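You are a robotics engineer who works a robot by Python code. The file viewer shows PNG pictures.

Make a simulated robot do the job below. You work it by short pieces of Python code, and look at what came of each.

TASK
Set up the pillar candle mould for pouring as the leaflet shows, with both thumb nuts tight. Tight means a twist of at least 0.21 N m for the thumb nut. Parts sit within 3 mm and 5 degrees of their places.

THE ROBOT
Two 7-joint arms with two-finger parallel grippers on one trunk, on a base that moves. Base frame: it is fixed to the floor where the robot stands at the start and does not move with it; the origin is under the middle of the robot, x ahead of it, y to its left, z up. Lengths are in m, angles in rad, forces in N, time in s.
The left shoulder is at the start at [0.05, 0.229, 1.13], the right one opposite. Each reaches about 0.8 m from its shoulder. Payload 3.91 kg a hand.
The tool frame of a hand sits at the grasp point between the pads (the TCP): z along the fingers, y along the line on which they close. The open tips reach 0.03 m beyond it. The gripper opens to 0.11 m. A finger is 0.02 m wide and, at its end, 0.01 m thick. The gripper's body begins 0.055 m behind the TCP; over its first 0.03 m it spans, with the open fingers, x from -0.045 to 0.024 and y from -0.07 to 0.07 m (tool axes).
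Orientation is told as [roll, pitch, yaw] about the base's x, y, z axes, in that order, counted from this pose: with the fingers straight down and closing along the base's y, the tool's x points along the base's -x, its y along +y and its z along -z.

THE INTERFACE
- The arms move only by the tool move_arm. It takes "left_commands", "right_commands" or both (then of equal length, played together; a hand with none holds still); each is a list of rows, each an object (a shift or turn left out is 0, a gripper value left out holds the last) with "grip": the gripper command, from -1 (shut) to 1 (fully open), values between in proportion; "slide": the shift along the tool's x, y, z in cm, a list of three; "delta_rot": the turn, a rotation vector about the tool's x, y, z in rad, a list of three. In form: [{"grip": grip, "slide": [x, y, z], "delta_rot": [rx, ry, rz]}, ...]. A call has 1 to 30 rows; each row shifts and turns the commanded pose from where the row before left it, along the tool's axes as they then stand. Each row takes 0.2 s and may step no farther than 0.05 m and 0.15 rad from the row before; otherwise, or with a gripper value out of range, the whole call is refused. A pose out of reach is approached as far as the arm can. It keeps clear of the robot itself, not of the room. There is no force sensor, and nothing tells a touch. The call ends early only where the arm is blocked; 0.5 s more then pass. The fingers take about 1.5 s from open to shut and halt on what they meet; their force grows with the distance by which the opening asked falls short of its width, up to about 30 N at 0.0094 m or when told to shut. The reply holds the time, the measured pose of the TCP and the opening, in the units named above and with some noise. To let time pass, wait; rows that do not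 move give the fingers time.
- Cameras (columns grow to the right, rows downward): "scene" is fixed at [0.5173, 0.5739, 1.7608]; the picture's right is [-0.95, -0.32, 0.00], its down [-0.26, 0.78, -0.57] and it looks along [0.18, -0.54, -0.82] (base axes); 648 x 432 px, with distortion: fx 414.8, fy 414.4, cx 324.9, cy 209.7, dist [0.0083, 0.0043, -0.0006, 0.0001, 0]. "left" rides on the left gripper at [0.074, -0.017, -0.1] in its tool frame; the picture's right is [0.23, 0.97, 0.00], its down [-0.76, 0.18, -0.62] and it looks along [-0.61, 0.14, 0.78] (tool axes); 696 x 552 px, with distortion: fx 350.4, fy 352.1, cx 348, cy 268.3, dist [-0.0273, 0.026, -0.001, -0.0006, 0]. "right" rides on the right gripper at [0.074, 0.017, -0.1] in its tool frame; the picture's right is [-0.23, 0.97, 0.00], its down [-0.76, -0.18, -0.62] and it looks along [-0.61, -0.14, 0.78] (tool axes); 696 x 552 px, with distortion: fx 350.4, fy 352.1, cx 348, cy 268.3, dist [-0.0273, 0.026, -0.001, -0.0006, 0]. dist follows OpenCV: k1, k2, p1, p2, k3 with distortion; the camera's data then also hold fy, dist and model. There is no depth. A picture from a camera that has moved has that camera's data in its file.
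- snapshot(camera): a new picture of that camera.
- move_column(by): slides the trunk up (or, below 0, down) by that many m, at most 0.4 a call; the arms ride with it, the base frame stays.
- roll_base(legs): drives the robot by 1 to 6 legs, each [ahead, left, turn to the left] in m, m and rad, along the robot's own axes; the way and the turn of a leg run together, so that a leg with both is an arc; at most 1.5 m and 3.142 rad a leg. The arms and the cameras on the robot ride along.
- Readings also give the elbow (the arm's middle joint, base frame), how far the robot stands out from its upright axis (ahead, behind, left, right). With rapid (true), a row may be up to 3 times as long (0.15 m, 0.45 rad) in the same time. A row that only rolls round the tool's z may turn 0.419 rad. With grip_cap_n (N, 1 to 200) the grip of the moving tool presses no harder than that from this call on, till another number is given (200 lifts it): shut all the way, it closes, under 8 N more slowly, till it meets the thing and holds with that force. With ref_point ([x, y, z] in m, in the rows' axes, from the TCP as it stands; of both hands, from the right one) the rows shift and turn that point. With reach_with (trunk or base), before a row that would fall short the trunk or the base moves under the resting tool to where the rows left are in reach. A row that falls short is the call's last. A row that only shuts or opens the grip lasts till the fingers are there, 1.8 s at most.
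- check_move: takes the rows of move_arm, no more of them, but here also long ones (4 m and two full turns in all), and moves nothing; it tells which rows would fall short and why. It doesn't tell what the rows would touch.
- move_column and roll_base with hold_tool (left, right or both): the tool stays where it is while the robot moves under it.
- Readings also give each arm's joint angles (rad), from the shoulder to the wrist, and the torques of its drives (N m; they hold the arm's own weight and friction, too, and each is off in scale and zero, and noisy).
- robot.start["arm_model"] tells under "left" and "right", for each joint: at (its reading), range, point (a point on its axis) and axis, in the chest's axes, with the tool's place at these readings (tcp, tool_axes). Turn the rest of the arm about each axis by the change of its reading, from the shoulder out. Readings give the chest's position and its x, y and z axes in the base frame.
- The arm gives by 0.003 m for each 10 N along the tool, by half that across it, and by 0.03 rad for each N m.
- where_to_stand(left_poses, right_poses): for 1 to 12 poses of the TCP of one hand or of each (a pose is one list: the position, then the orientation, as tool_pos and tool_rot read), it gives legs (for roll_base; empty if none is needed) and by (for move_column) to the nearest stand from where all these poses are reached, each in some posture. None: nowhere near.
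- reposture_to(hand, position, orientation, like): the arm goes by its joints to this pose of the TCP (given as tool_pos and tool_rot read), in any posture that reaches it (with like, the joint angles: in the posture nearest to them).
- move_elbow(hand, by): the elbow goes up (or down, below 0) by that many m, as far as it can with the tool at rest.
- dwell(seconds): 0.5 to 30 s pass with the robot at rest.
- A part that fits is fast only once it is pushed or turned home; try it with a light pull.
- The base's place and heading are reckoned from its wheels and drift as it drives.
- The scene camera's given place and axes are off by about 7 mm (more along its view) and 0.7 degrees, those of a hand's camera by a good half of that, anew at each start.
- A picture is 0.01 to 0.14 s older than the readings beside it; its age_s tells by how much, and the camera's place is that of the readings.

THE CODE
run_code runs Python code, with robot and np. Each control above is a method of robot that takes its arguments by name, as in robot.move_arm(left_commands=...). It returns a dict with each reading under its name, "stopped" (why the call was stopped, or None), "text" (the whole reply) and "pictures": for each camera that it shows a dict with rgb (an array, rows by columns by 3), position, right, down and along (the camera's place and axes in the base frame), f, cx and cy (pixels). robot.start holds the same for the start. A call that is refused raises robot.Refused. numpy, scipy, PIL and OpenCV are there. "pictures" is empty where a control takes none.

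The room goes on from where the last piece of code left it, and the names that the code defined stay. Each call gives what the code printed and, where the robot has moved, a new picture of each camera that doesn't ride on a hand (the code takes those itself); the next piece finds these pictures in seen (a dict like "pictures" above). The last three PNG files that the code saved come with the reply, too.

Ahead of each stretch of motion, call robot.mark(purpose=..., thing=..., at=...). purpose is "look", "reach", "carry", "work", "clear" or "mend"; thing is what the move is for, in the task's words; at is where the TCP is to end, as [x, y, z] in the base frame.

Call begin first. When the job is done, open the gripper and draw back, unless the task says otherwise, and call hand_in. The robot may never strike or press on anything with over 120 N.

Request:
begin()

```text
The code runs in /workdir/runs/start0.
t: 0.0
left_tool_pos: [0.3469, 0.0651, 1.2014]
left_tool_rot: [0.0, 0.0, 0.002]
left_finger_gap: 0.1099
left_joint angles: [2.023, 0.41, -1.236, 1.724, -1.038, 1.974, -1.642]
left_joint torques: [11.61, 0.68, 5.2, -1.77, 0.11, -0.11, 0.0]
left_elbow: [0.3137, 0.3338, 1.2626]
right_tool_pos: [0.3018, -0.1814, 1.1789]
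right_tool_rot: [-0.001, 0.0, 0.0]
right_finger_gap: 0.1101
right_joint angles: [2.002, 0.822, -1.182, 2.051, -0.929, 2.011, -1.703]
right_joint torques: [7.77, -2.0, 4.97, -3.73, -0.03, -0.03, -0.01]
right_elbow: [0.2497, -0.4443, 1.2317]
trunk travel left (down, up): [-0.35, 0.153]
robot x, y, heading: [0.0019, -0.0033, -0.006]
stands out: [0.391, 0.295, 0.4, 0.511]
chest position: [-0.0, 0.0003, 1.1285]
chest axes: [[1.0, 0.0, 0.0], [0.0, 1.0, 0.0], [0.0, 0.0, 1.0]]
at 0 s; pictures: scene
```

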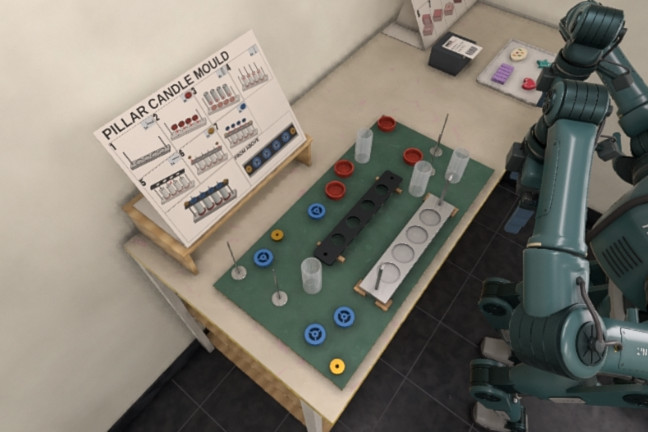

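```python
from PIL import Image
import cv2, json
print(robot.start.keys())
print(robot.start['arm_model'])
P={}
for c in ['scene','left','right']:
    r=robot.snapshot(camera=c)
    p=r['pictures'][c]; P[c]=p
    print(c,{k:v for k,v in p.items() if k!='rgb'})
    im=Image.fromarray(p['rgb'])
    if c=='scene': im=im.resize((1944,1296),Image.LANCZOS)
    im.save(f'{c}0.png')
```

```text
dict_keys(['stopped', 'text', 't', 'left_tool_pos', 'left_tool_rot', 'left_finger_gap', 'left_joint angles', 'left_joint torques', 'left_elbow', 'right_tool_pos', 'right_tool_rot', 'right_finger_gap', 'right_joint angles', 'right_joint torques', 'right_elbow', 'trunk travel left (down, up)', 'robot x, y, heading', 'stands out', 'chest position', 'chest axes', 'pictures', 'arm_model'])
{'left': {'at': [2.02319, 0.4098, -1.23569, 1.72439, -1.03865, 1.97467, -1.64253], 'range': [[-1.15192, 2.96706], [-0.40143, 2.56563], [-2.56563, 2.56563], [0.03491, 2.51327], [-2.86234, 2.86234], [-2.00713, 2.00713], [-3.00197, 3.00197]], 'point': [[0.05, 0.1646, 0.0], [0.05, 0.229, 0.0], [0.1267, 0.2661, 0.0373], [0.3096, 0.3352, 0.1335], [0.3329, 0.2524, 0.1806], [0.3464, 0.0653, 0.2609], [0.3464, 0.0653, 0.2059]], 'axis': [[0.0, -1.0, 0.0], [-0.4371, 0.0, 0.8994], [-0.8249, -0.3985, -0.4009], [0.5307, -0.3016, -0.7921], [-0.0662, 0.917, -0.3934], [0.9974, 0.0721, 0.0002], [-0.0002, 0.0005, 1.0]], 'slides': [False, False, False, False, False, False, False], 'tcp': [0.3464, 0.0653, 0.0709], 'tool_axes': [[-1.0, -0.0004, -0.0002], [-0.0004, 1.0, -0.0005], [0.0002, -0.0005, -1.0]]}, 'right': {'at': [2.00189, 0.82257, -1.18211, 2.05129, -0.92834, 2.00992, -1.70396], 'range': [[-1.15192, 2.96706], [-0.40143, 2.56563], [-2.56563, 2.56563], [0.03491, 2.51327], [-2.86234, 2.86234], [-2.00713, 2.00713], [-3.00197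, 3.00197]], 'point': [[0.05, -0.1646, 0.0], [0.05, -0.229, 0.0], [0.1075, -0.2972, 0.0264], [0.2508, -0.4436, 0.1007], [0.2775, -0.3647, 0.1524], [0.302, -0.1816, 0.2391], [0.302, -0.1816, 0.1841]], 'axis': [[0.0, -1.0, 0.0], [0.4179, 0.0, -0.9085], [0.6181, -0.7329, 0.2843], [-0.639, -0.2579, 0.7247], [0.1202, 0.8971, 0.4252], [-0.9911, 0.1328, 0.0001], [-0.0001, 0.0, -1.0]], 'slides': [False, False, False, False, False, False, False], 'tcp': [0.302, -0.1816, 0.0491], 'tool_axes': [[-1.0, 0.0, 0.0001], [0.0, 1.0, 0.0], [-0.0001, 0.0, -1.0]]}}
scene {'position': array([0.5173, 0.5739, 1.7608]), 'right': array([-0.9476, -0.3195,  0.    ]), 'down': array([-0.2617,  0.7763, -0.5735]), 'along': array([ 0.1832, -0.5434, -0.8192]), 'f': 414.8, 'cx': 324.9, 'cy': 209.7, 'fy': 414.4, 'dist': array([ 0.0083,  0.0043, -0.0006,  0.0001,  0.    ]), 'model': 'radial', 'age_s': 0.095}
left {'position': array([0.2736, 0.0488, 1.3013]), 'right': array([-0.2265,  0.9741, -0.001 ]), 'down': array([0.7614, 0.1778, 0.6234]), 'along': array([ 0.6073,  0.1405, -0.7819]), 'f': 350.4, 'cx': 348.0, 'cy': 268.3, 'fy': 352.1, 'dist': array([-0.0273,  0.026 , -0.001 , -0.0006,  0.    ]), 'model': 'radial', 'age_s': 0.052}
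right {'position': array([ 0.2285, -0.1646,  1.2787]), 'right': array([ 2.263e-01,  9.740e-01, -9.000e-04]), 'down': array([ 0.763 , -0.1767,  0.6217]), 'along': array([ 0.6055, -0.1414, -0.7832]), 'f': 350.4, 'cx': 348.0, 'cy': 268.3, 'fy': 352.1, 'dist': array([-0.0273,  0.026 , -0.001 , -0.0006,  0.    ]), 'model': 'radial', 'age_s': 0.041}
at 0 s; pictures: scene0.png, left0.png, right0.png
```

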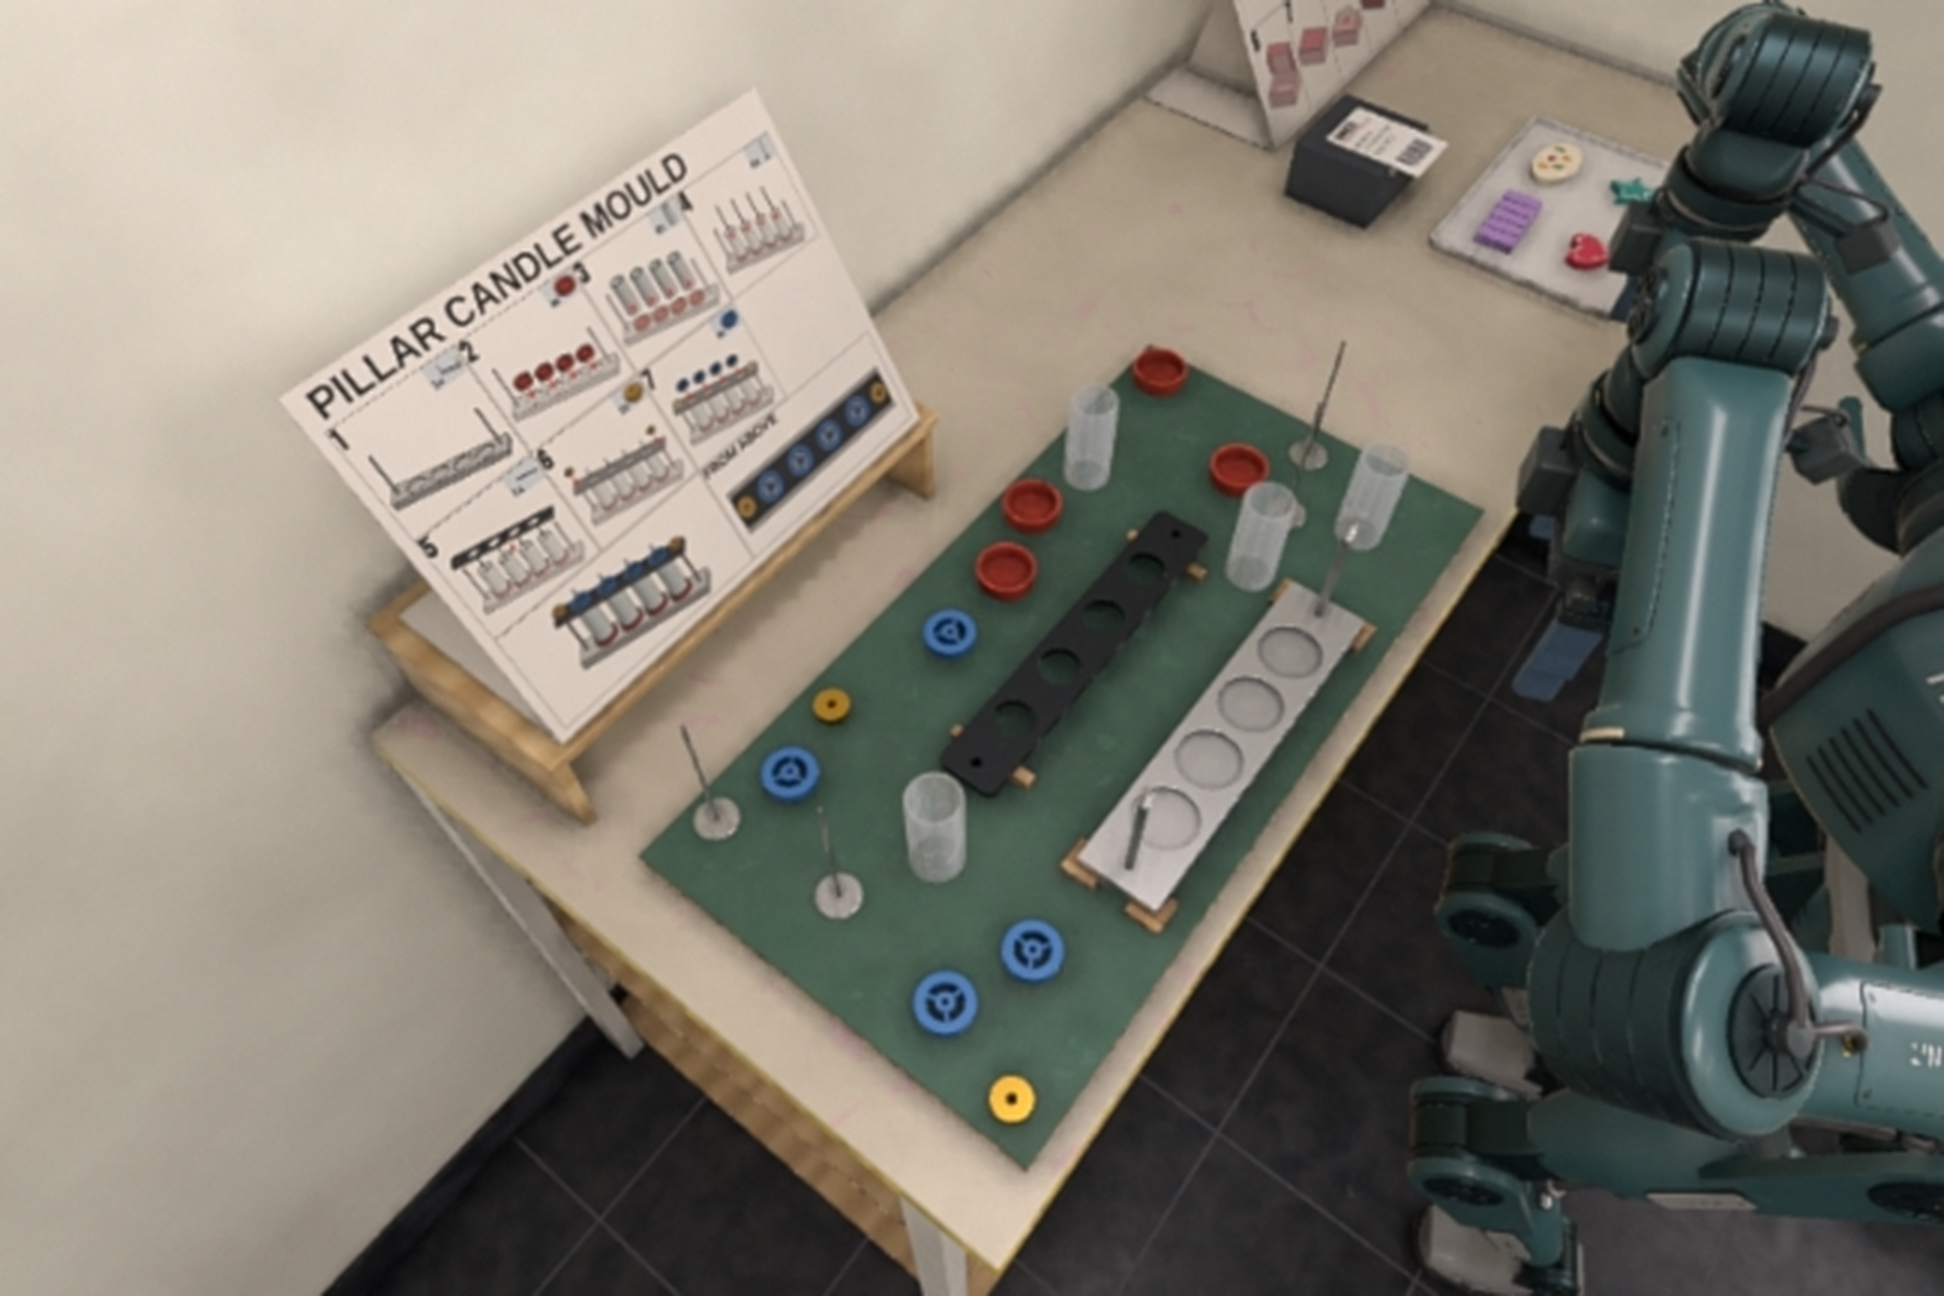

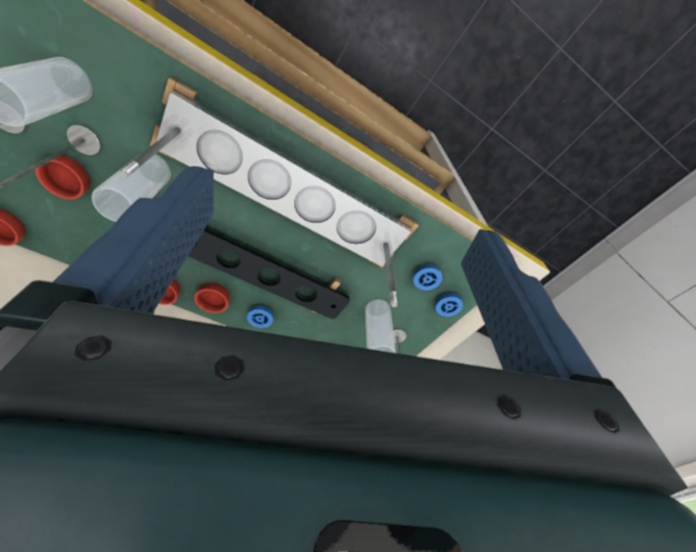

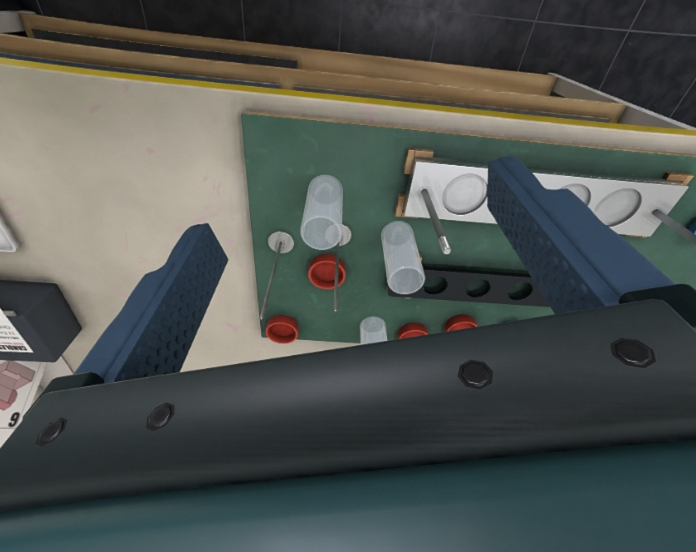

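```python
def avg(c,n=8):
    acc=None
    for i in range(n):
        p=robot.snapshot(camera=c)['pictures'][c]
        acc=p['rgb'].astype(float) if acc is None else acc+p['rgb']
    p=dict(p); p['rgb']=(acc/n).round().astype(np.uint8); p['f32']=(acc/n).astype(np.float32)
    return p
S0=avg('scene',12); L0=avg('left',4); R0=avg('right',4)
src=np.float32([[280,398],[755,88],[920,420],[563,742]])/3-1/3
dst=np.float32([[0,0],[1700,0],[1700,1200],[0,1200]])
H=cv2.getPerspectiveTransform(src,dst)
w=cv2.warpPerspective(S0['f32'],H,(1700,1200),flags=cv2.INTER_LANCZOS4)
bl=cv2.GaussianBlur(w,(0,0),7)
w=np.clip(w+0.8*(w-bl),0,255)
Image.fromarray(w.astype(np.uint8)).save('leaf.png')
```

```text
at 0 s; pictures: leaf.png
```

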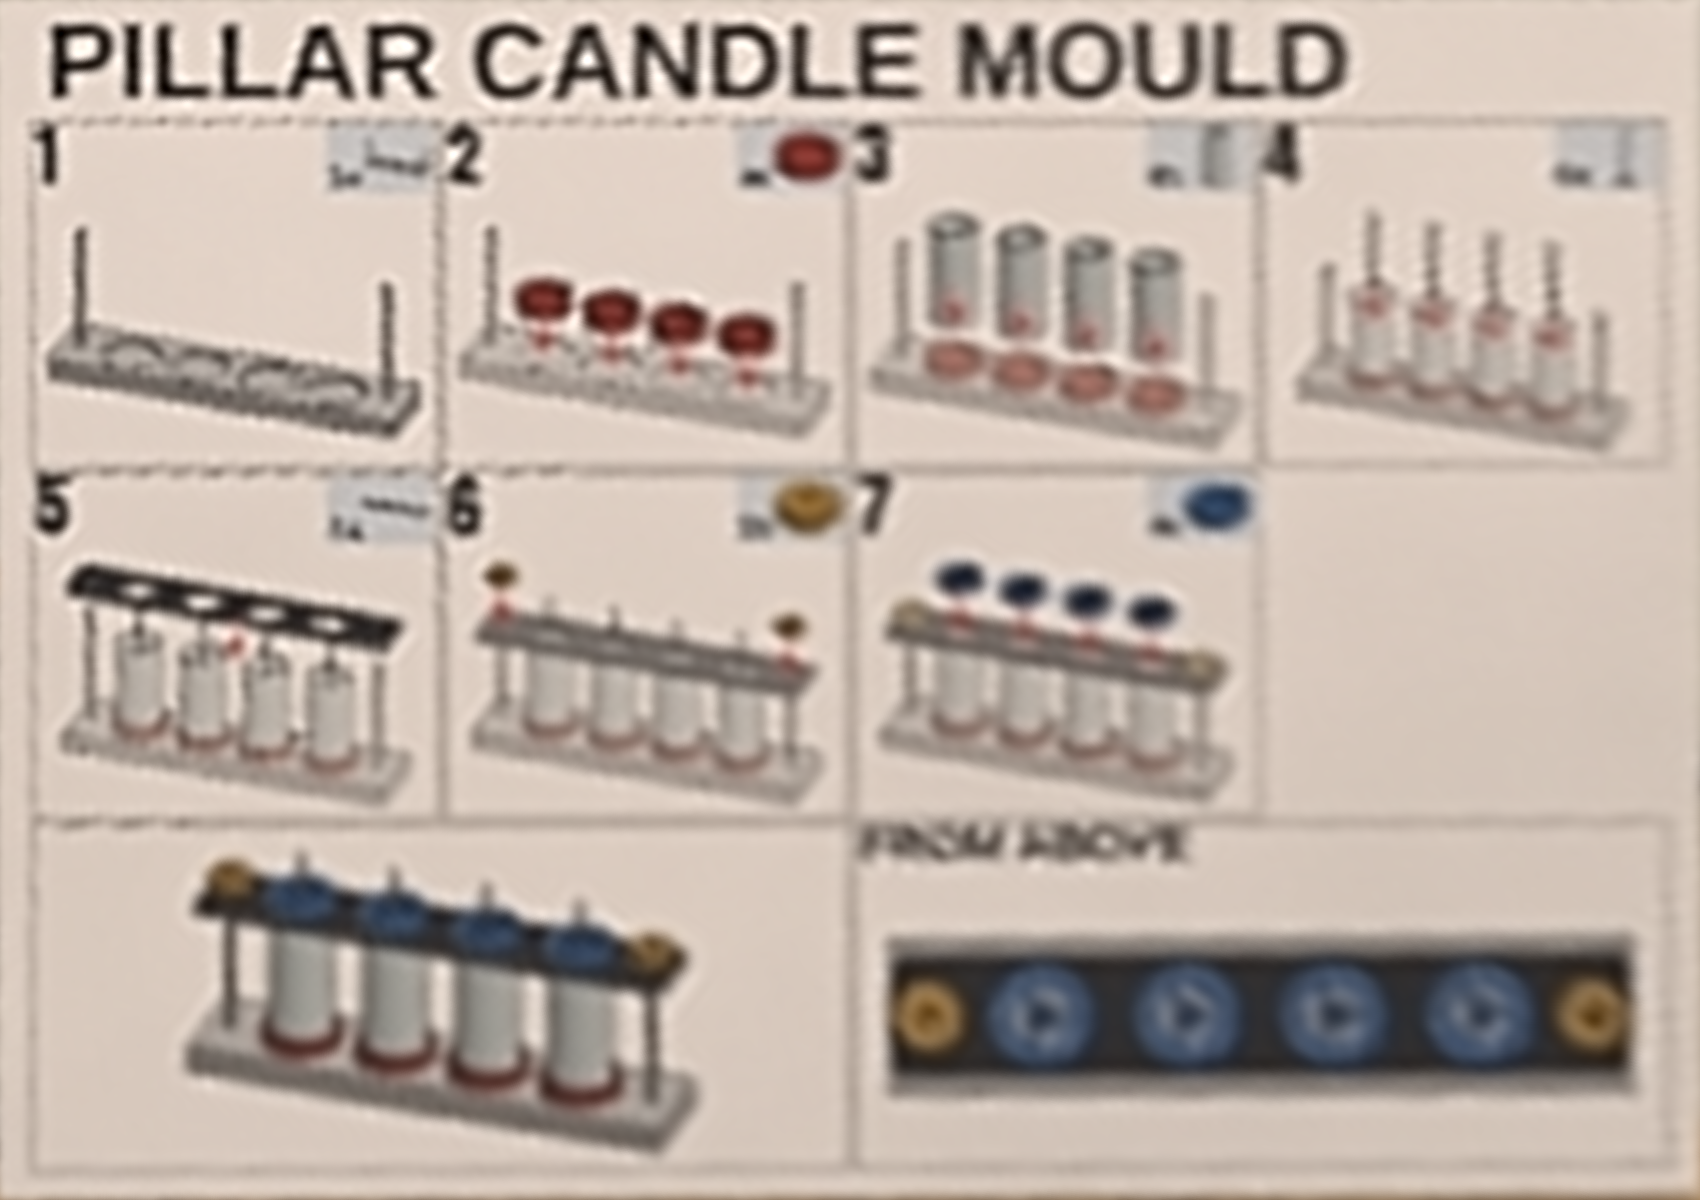

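```python
from PIL import ImageDraw
from scipy.spatial.transform import Rotation as Rot
from scipy.optimize import least_squares
np.set_printoptions(precision=4,suppress=True,linewidth=160)
def Kof(p): return np.array([[p['f'],0,p['cx']],[0,p['fy'],p['cy']],[0,0,1.]])
def Rof(p):
    M=np.array([p['right'],p['down'],p['along']],float).T
    u,s,vt=np.linalg.svd(M); return u@vt
def ray(p,uv):
    n=cv2.undistortPoints(np.array(uv,float).reshape(-1,1,2),Kof(p),np.array(p['dist'],float)).reshape(-1,2)
    d=np.c_[n,np.ones(len(n))]@Rof(p).T
    return d/np.linalg.norm(d,axis=1)[:,None]
def onz(p,uv,z):
    d=ray(p,uv); o=np.array(p['position'])
    return (o+d*((z-o[2])/d[:,2])[:,None]).squeeze()
def proj(p,X):
    X=np.array(X,float).reshape(-1,3)
    c=(X-p['position'])@Rof(p)
    x=c[:,0]/c[:,2]; y=c[:,1]/c[:,2]; k1,k2,p1,p2,k3=p['dist']; r2=x*x+y*y
    f=1+k1*r2+k2*r2*r2+k3*r2**3
    xd=x*f+2*p1*x*y+p2*(r2+2*x*x); yd=y*f+p1*(r2+2*y*y)+2*p2*x*y
    return np.c_[p['f']*xd+p['cx'],p['fy']*yd+p['cy']]
def tri(obs):
    A=np.zeros((3,3)); b=np.zeros(3)
    for p,uv in obs:
        d=ray(p,uv)[0]; M=np.eye(3)-np.outer(d,d); A+=M; b+=M@p['position']
    X=np.linalg.solve(A,b)
    return X,[ (proj(p,X)[0]-uv).round(1) for p,uv in obs]
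def crop(p,box,s,name=None,grid=20,pts=None,curves=None,gain=1.0):
    x0,y0,x1,y1=box
    img=p['rgb'] if gain==1 else np.clip(255*(p['rgb']/255.)**(1/gain),0,255).astype(np.uint8)
    im=Image.fromarray(img).crop(box).resize((int((x1-x0)*s),int((y1-y0)*s)),Image.BICUBIC)
    d=ImageDraw.Draw(im)
    T=lambda u,v:((u-x0+.5)*s,(v-y0+.5)*s)
    if grid:
        for u in range(-(-x0//grid)*grid,x1,grid):
            a=T(u,y0)[0]; d.line([a,0,a,8],fill=(255,255,0)); d.text((a+2,8),str(u),fill=(255,255,0))
            for v in range(-(-y0//grid)*grid,y1,grid):
                a,b=T(u,v); d.point([a,b],fill=(255,255,0)); d.ellipse([a-1,b-1,a+1,b+1],fill=(255,255,0))
        for v in range(-(-y0//grid)*grid,y1,grid):
            b=T(x0,v)[1]; d.line([0,b,8,b],fill=(255,255,0)); d.text((10,b-4),str(v),fill=(255,255,0))
    if pts is not None:
        for u,v in pts:
            a,b=T(u,v); d.line([a-5,b,a+5,b],fill=(255,0,255)); d.line([a,b-5,a,b+5],fill=(255,0,255))
    if curves is not None:
        for c in curves:
            d.line([T(u,v) for u,v in c],fill=(0,255,255),width=1)
    if name: im.save(name)
    return im
crop(S0,(200,100,520,400),5.5,'a.png')
crop(L0,(0,40,500,360),3.6,'b.png')
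crop(R0,(230,100,696,350),4,'c.png')
```

```text
at 0 s; pictures: a.png, b.png, c.png
```

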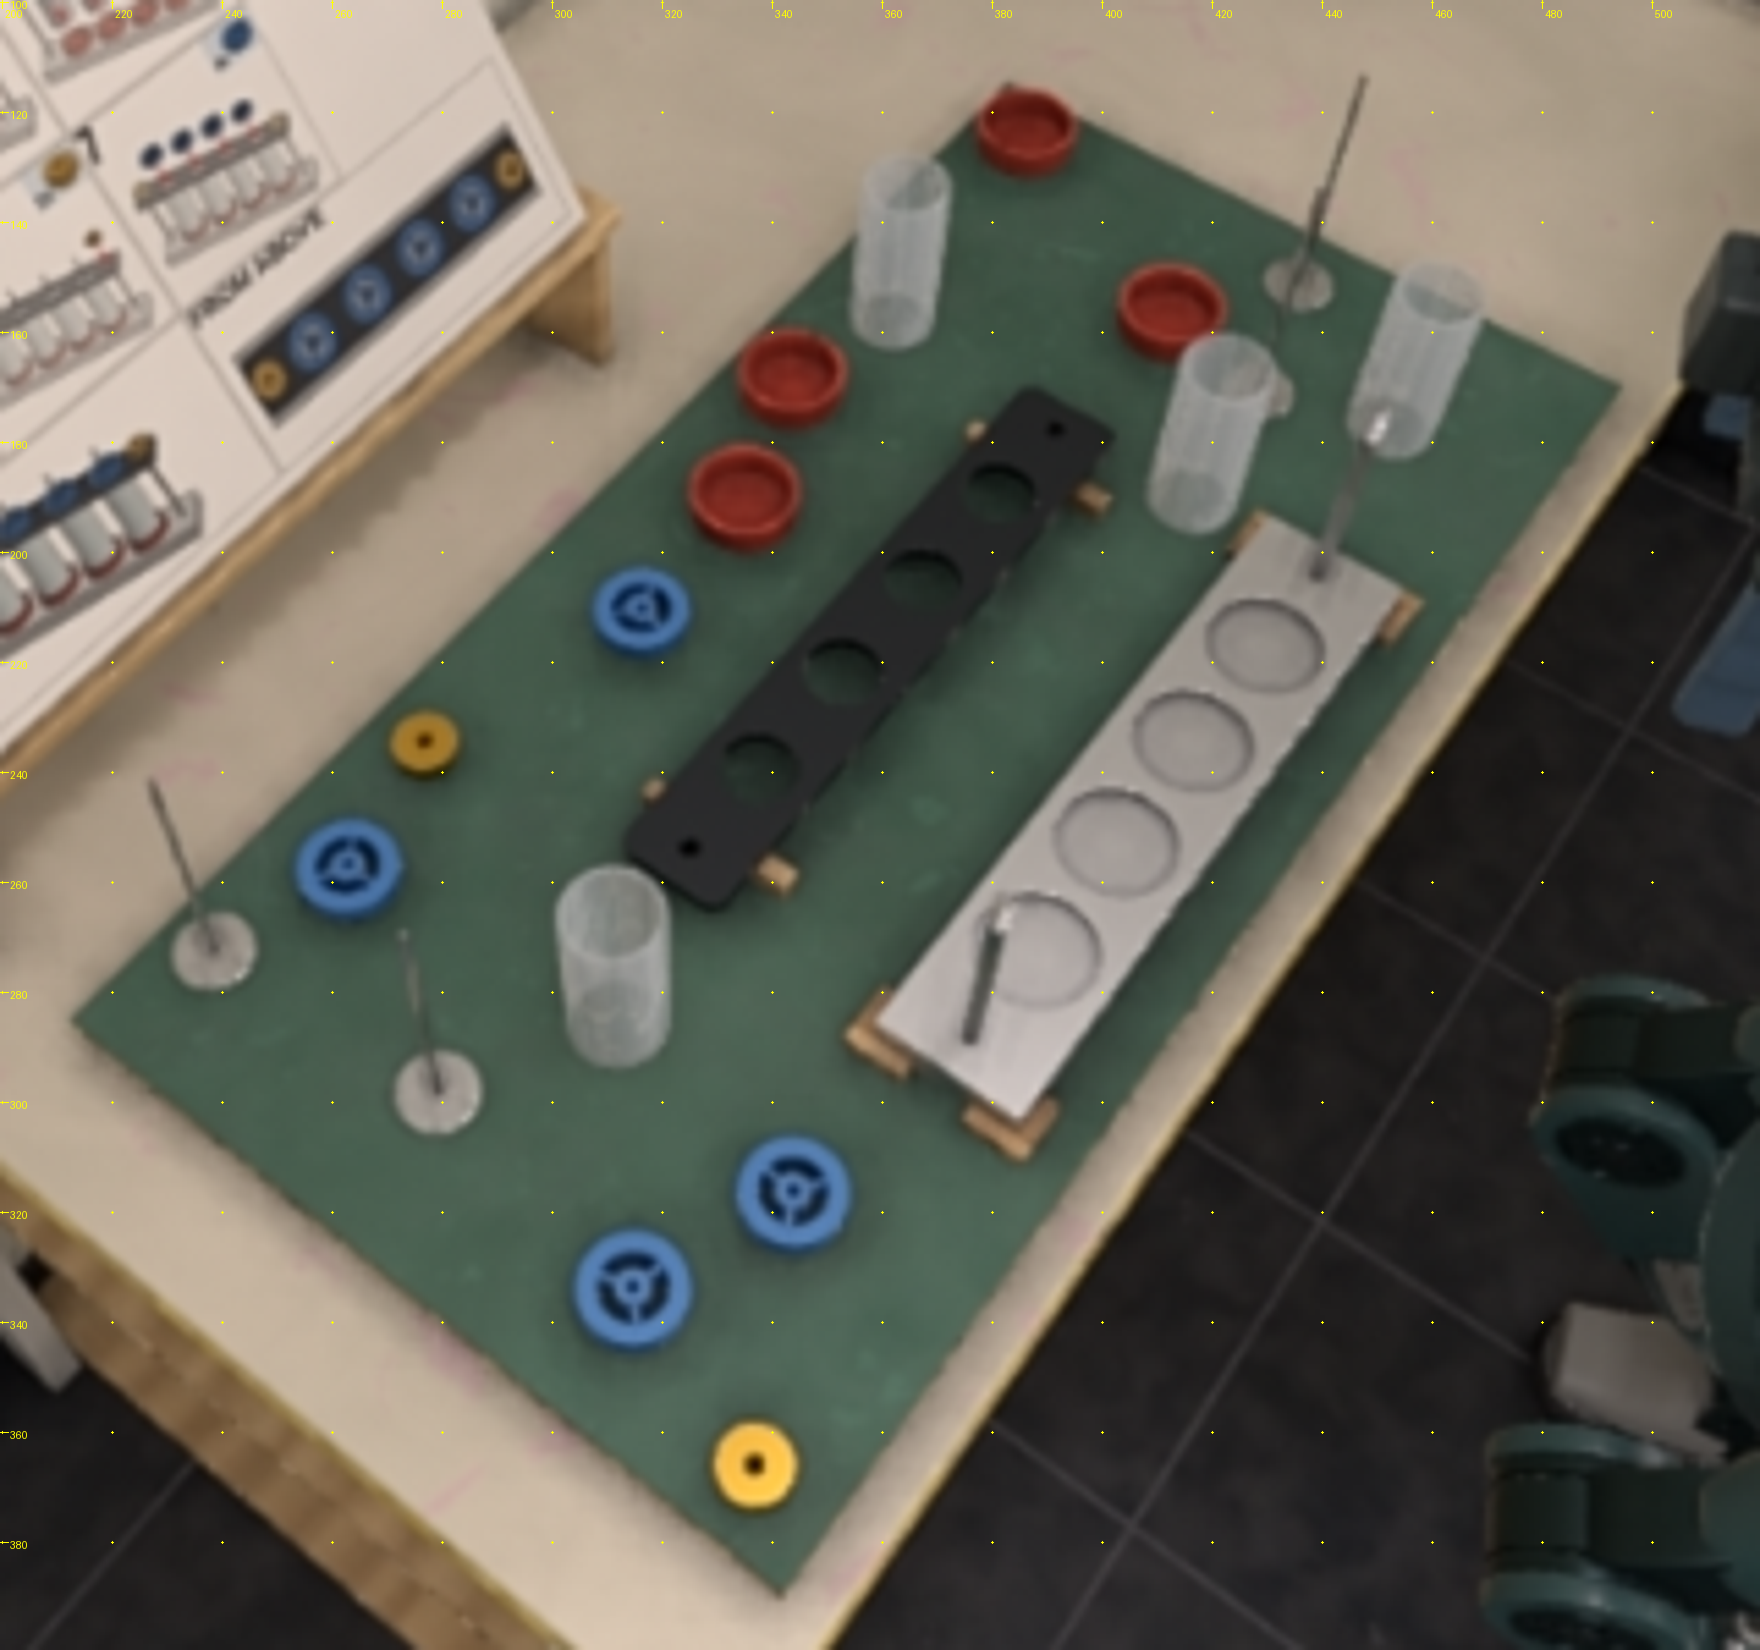

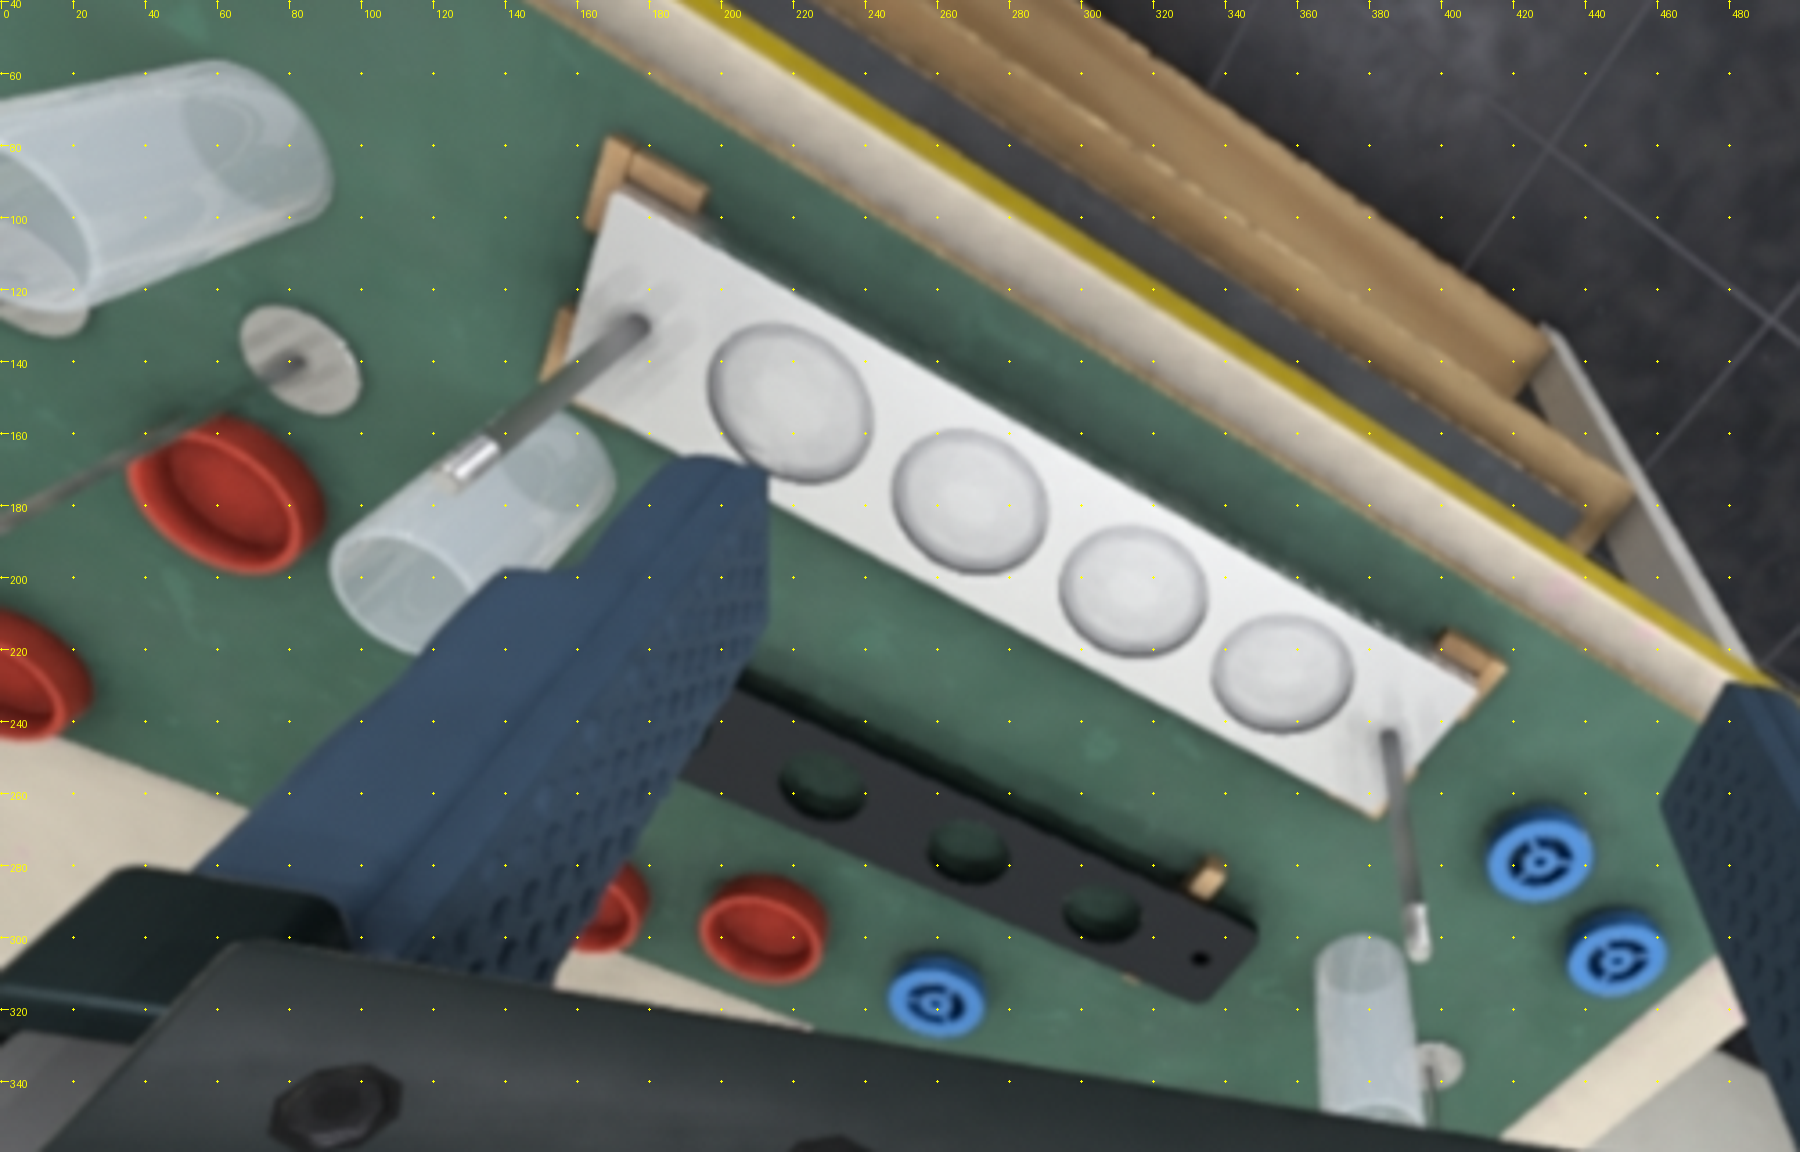

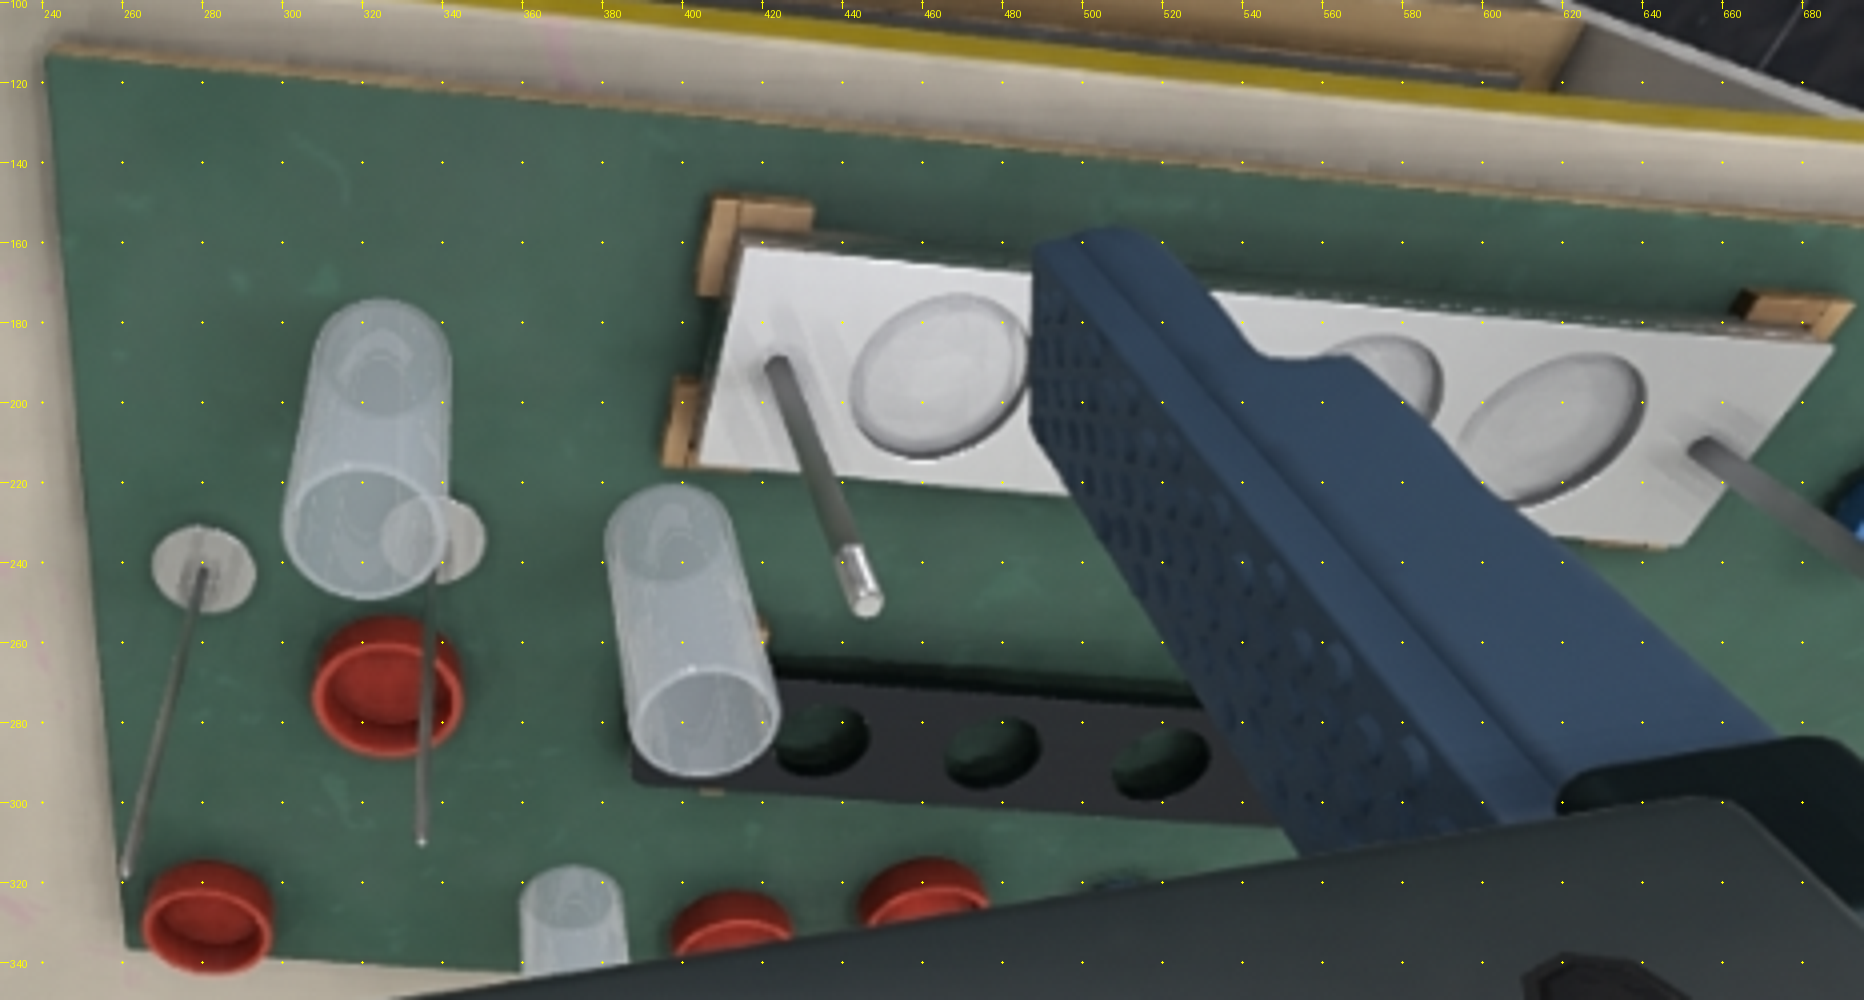

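```python
A=lambda x,y:np.array([x/5.5+199.5,y/5.5+99.5]); B=lambda x,y:np.array([x/3.6-.5,y/3.6+39.5]); C=lambda x,y:np.array([x/4+229.5,y/4+99.5])
pk={
'cNR':(A(1408,596),B(612,187),C(745,247)),
'cFR':(A(1270,520),None,C(697,465)),
'cNL':(A(1021,1121),B(1479,692),C(1834,345)),
'cFL':(A(872,1025),B(1378,815),C(1683,545)),
'sRb':(A(1319,573),B(638,325),C(777,366)),
'sLb':(A(970,1040),B(1389,737),C(1700,447)),
'sRt':(A(1383,413),B(447,477),C(867,604)),
'sLt':(A(1006,908),B(1419,951),None),
'r1':(A(1265,645),B(790,403),C(940,376)),
'r2':(A(1193,740),B(970,502),None),
'r3':(A(1116,842),B(1133,591),None),
'r4':(A(1037,950),B(1282,674),C(1548,430)),
'b1':(A(793,1190),B(1540,861),None),
'b2':(A(633,1287),B(1617,960),None),
'b3':(A(641,608),B(936,1003),None),
'hL':(A(690,848),B(1200,958),None),
'cap4':(A(745,490),B(761,939),None),
'cap1':(A(1171,305),B(213,502),C(388,700)),
'cap2':(A(1026,124),None,C(208,929)),
'p1t':(A(1363,77),None,C(125,876)),
'p1b':(A(1298,285),None,C(203,570)),
'p2t':(A(1320,190),None,C(422,843)),
'p2b':(None,B(300,360),C(434,540)),
'mNR':(A(1622,386),None,C(47,56)),
'mFR':(A(1008,83),None,C(126,948)),
't1t':(A(1437,291),None,C(365,532)),
't2t':(A(1228,368),None,C(705,722)),
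'h2':(A(923,578),B(822,786),C(992,752)),
'h3':(A(843,670),B(968,852),C(1161,764)),
}
cams=[S0,L0,R0]
def adj(p,d):
    q=dict(p); R=Rot.from_rotvec(d[3:]).as_matrix()@Rof(p)
    q['position']=np.array(p['position'])+d[:3]; q['right'],q['down'],q['along']=R.T
    return q
names=list(pk)
X0=np.array([tri([(c,u) for c,u in zip(cams,pk[n]) if u is not None])[0] for n in names])
def res(x):
    cs=[adj(c,x[6*i:6*i+6]) for i,c in enumerate(cams)]; X=x[18:].reshape(-1,3); r=[]
    for n,P_ in zip(names,X):
        for c,u in zip(cs,pk[n]):
            if u is not None: r+=list((proj(c,P_)[0]-u)/0.5)
    r+=list(x[:3]/.005)+list(x[3:6]/.008)
    for i in (6,12): r+=list(x[i:i+3]/.003)+list(x[i+3:i+6]/.005)
    idx=[names.index(k) for k in ['cNR','cFR','cNL','cFL','r1','r2','r3','r4']]
    r+=list((X[idx,2]-X[idx,2].mean())/.0005)
    return np.array(r)
s=least_squares(res,np.r_[np.zeros(18),X0.ravel()],loss='soft_l1')
print(s.x[:18].reshape(3,6), np.sqrt(np.mean(s.fun**2)))
XX=dict(zip(names,s.x[18:].reshape(-1,3)))
for n,x0 in zip(names,X0): print(n,XX[n],x0)
S1,L1,R1=[adj(c,s.x[6*i:6*i+6]) for i,c in enumerate(cams)]
```

```text
[[ 0.0029 -0.0004  0.0008 -0.0011  0.004   0.0004]
 [-0.004  -0.0013  0.0018 -0.0042  0.0009  0.0071]
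 [ 0.0017  0.0015 -0.0023  0.0025 -0.0058 -0.005 ]] 0.5431902397896707
cNR [ 0.3985 -0.1225  0.8898] [ 0.3983 -0.1218  0.8847]
cFR [ 0.4659 -0.1454  0.8898] [ 0.4654 -0.146   0.8837]
cNL [0.5053 0.1913 0.8898] [0.5055 0.1927 0.8886]
cFL [0.573  0.1704 0.8896] [0.5734 0.1717 0.8881]
sRb [ 0.4379 -0.1173  0.8905] [ 0.4385 -0.1172  0.8872]
sLb [0.5334 0.1637 0.8902] [0.5338 0.1651 0.8887]
sRt [ 0.4379 -0.1171  1.011 ] [ 0.4386 -0.1163  1.0081]
sLt [0.5329 0.1638 1.0113] [0.5339 0.1654 1.0116]
r1 [ 0.453  -0.0695  0.8898] [ 0.4541 -0.0691  0.8861]
r2 [ 0.4743 -0.0079  0.8898] [ 0.4757 -0.0053  0.8921]
r3 [0.4951 0.0537 0.8897] [0.4971 0.0556 0.8908]
r4 [0.5159 0.1158 0.8899] [0.5165 0.1168 0.8883]
b1 [0.583  0.2474 0.8861] [0.585  0.2481 0.8878]
b2 [0.6304 0.3043 0.886 ] [0.6325 0.3046 0.8876]
b3 [0.7339 0.0005 0.8862] [0.7346 0.0013 0.8867]
hL [0.6707 0.1161 0.8901] [0.6718 0.1169 0.8912]
cap4 [ 0.7089 -0.0804  0.8882] [ 0.7093 -0.0791  0.8885]
cap1 [ 0.5376 -0.2671  0.8883] [ 0.5395 -0.2685  0.883 ]
cap2 [ 0.6412 -0.374   0.886 ] [ 0.642  -0.3761  0.8823]
p1t [ 0.4794 -0.3183  1.0154] [ 0.4793 -0.3201  1.0123]
p1b [ 0.4784 -0.318   0.8721] [ 0.4787 -0.3213  0.8659]
p2t [ 0.4861 -0.2372  1.0151] [ 0.4859 -0.2382  1.0117]
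p2b [ 0.4846 -0.2365  0.8732] [ 0.4905 -0.2404  0.8609]
mNR [ 0.3085 -0.3011  0.871 ] [ 0.3074 -0.3074  0.8611]
mFR [ 0.6616 -0.4222  0.8696] [ 0.6624 -0.4243  0.8657]
t1t [ 0.419  -0.2365  0.967 ] [ 0.4193 -0.2393  0.9631]
t2t [ 0.5035 -0.1583  0.9684] [ 0.5037 -0.1592  0.9649]
h2 [ 0.6124 -0.055   0.8901] [ 0.6133 -0.0545  0.8879]
h3 [0.6332 0.0069 0.8905] [0.634  0.0075 0.8885]
at 0 s; pictures: none, as the robot has not moved
```

```python
def topview(p,z,xr,yr,res=0.0005,name=None,grid=0.02,marks=None,gain=1.0,circles=None):
    # picture: up=+x, left=+y
    xs=np.arange(xr[1],xr[0],-res); ys=np.arange(yr[1],yr[0],-res)
    Xg,Yg=np.meshgrid(xs,ys,indexing='ij')
    uv=proj(p,np.c_[Xg.ravel(),Yg.ravel(),np.full(Xg.size,z)]).astype(np.float32).reshape(*Xg.shape,2)
    img=cv2.remap(p['rgb'],uv[...,0],uv[...,1],cv2.INTER_CUBIC)
    if gain!=1: img=np.clip(255*(img/255.)**(1/gain),0,255).astype(np.uint8)
    im=Image.fromarray(img); d=ImageDraw.Draw(im)
    T=lambda x,y:((yr[1]-y)/res,(xr[1]-x)/res)
    if grid:
        for x in np.arange(np.ceil(xr[0]/grid)*grid,xr[1],grid):
            d.text((0,T(x,0)[1]-5),f'{x:.3f}',fill=(255,255,0))
            for y in np.arange(np.ceil(yr[0]/grid)*grid,yr[1],grid):
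                a,b=T(x,y); d.ellipse([a-1,b-1,a+1,b+1],fill=(255,255,0))
        for y in np.arange(np.ceil(yr[0]/grid)*grid,yr[1],grid):
            d.text((T(0,y)[0]-12,0),f'{y:.3f}' if grid<.02 else f'{y:.2f}',fill=(255,255,0))
    if marks is not None:
        for m in marks:
            a,b=T(m[0],m[1]); d.line([a-6,b,a+6,b],fill=(255,0,255)); d.line([a,b-6,a,b+6],fill=(255,0,255))
    if circles is not None:
        for m in circles:
            a,b=T(m[0],m[1]); r=m[2]/res; d.ellipse([a-r,b-r,a+r,b+r],outline=(0,255,255))
    if name: im.save(name)
    return im
topview(S1,0.888,(0.28,0.95),(-0.46,0.46),0.0005,'a.png')
topview(L1,0.89,(0.35,0.78),(-0.32,0.36),0.0004,'b.png',gain=1.3)
topview(R1,0.89,(0.35,0.78),(-0.42,0.24),0.0004,'c.png',gain=1.3)
```

```text
at 0 s; pictures: a.png, b.png, c.png
```

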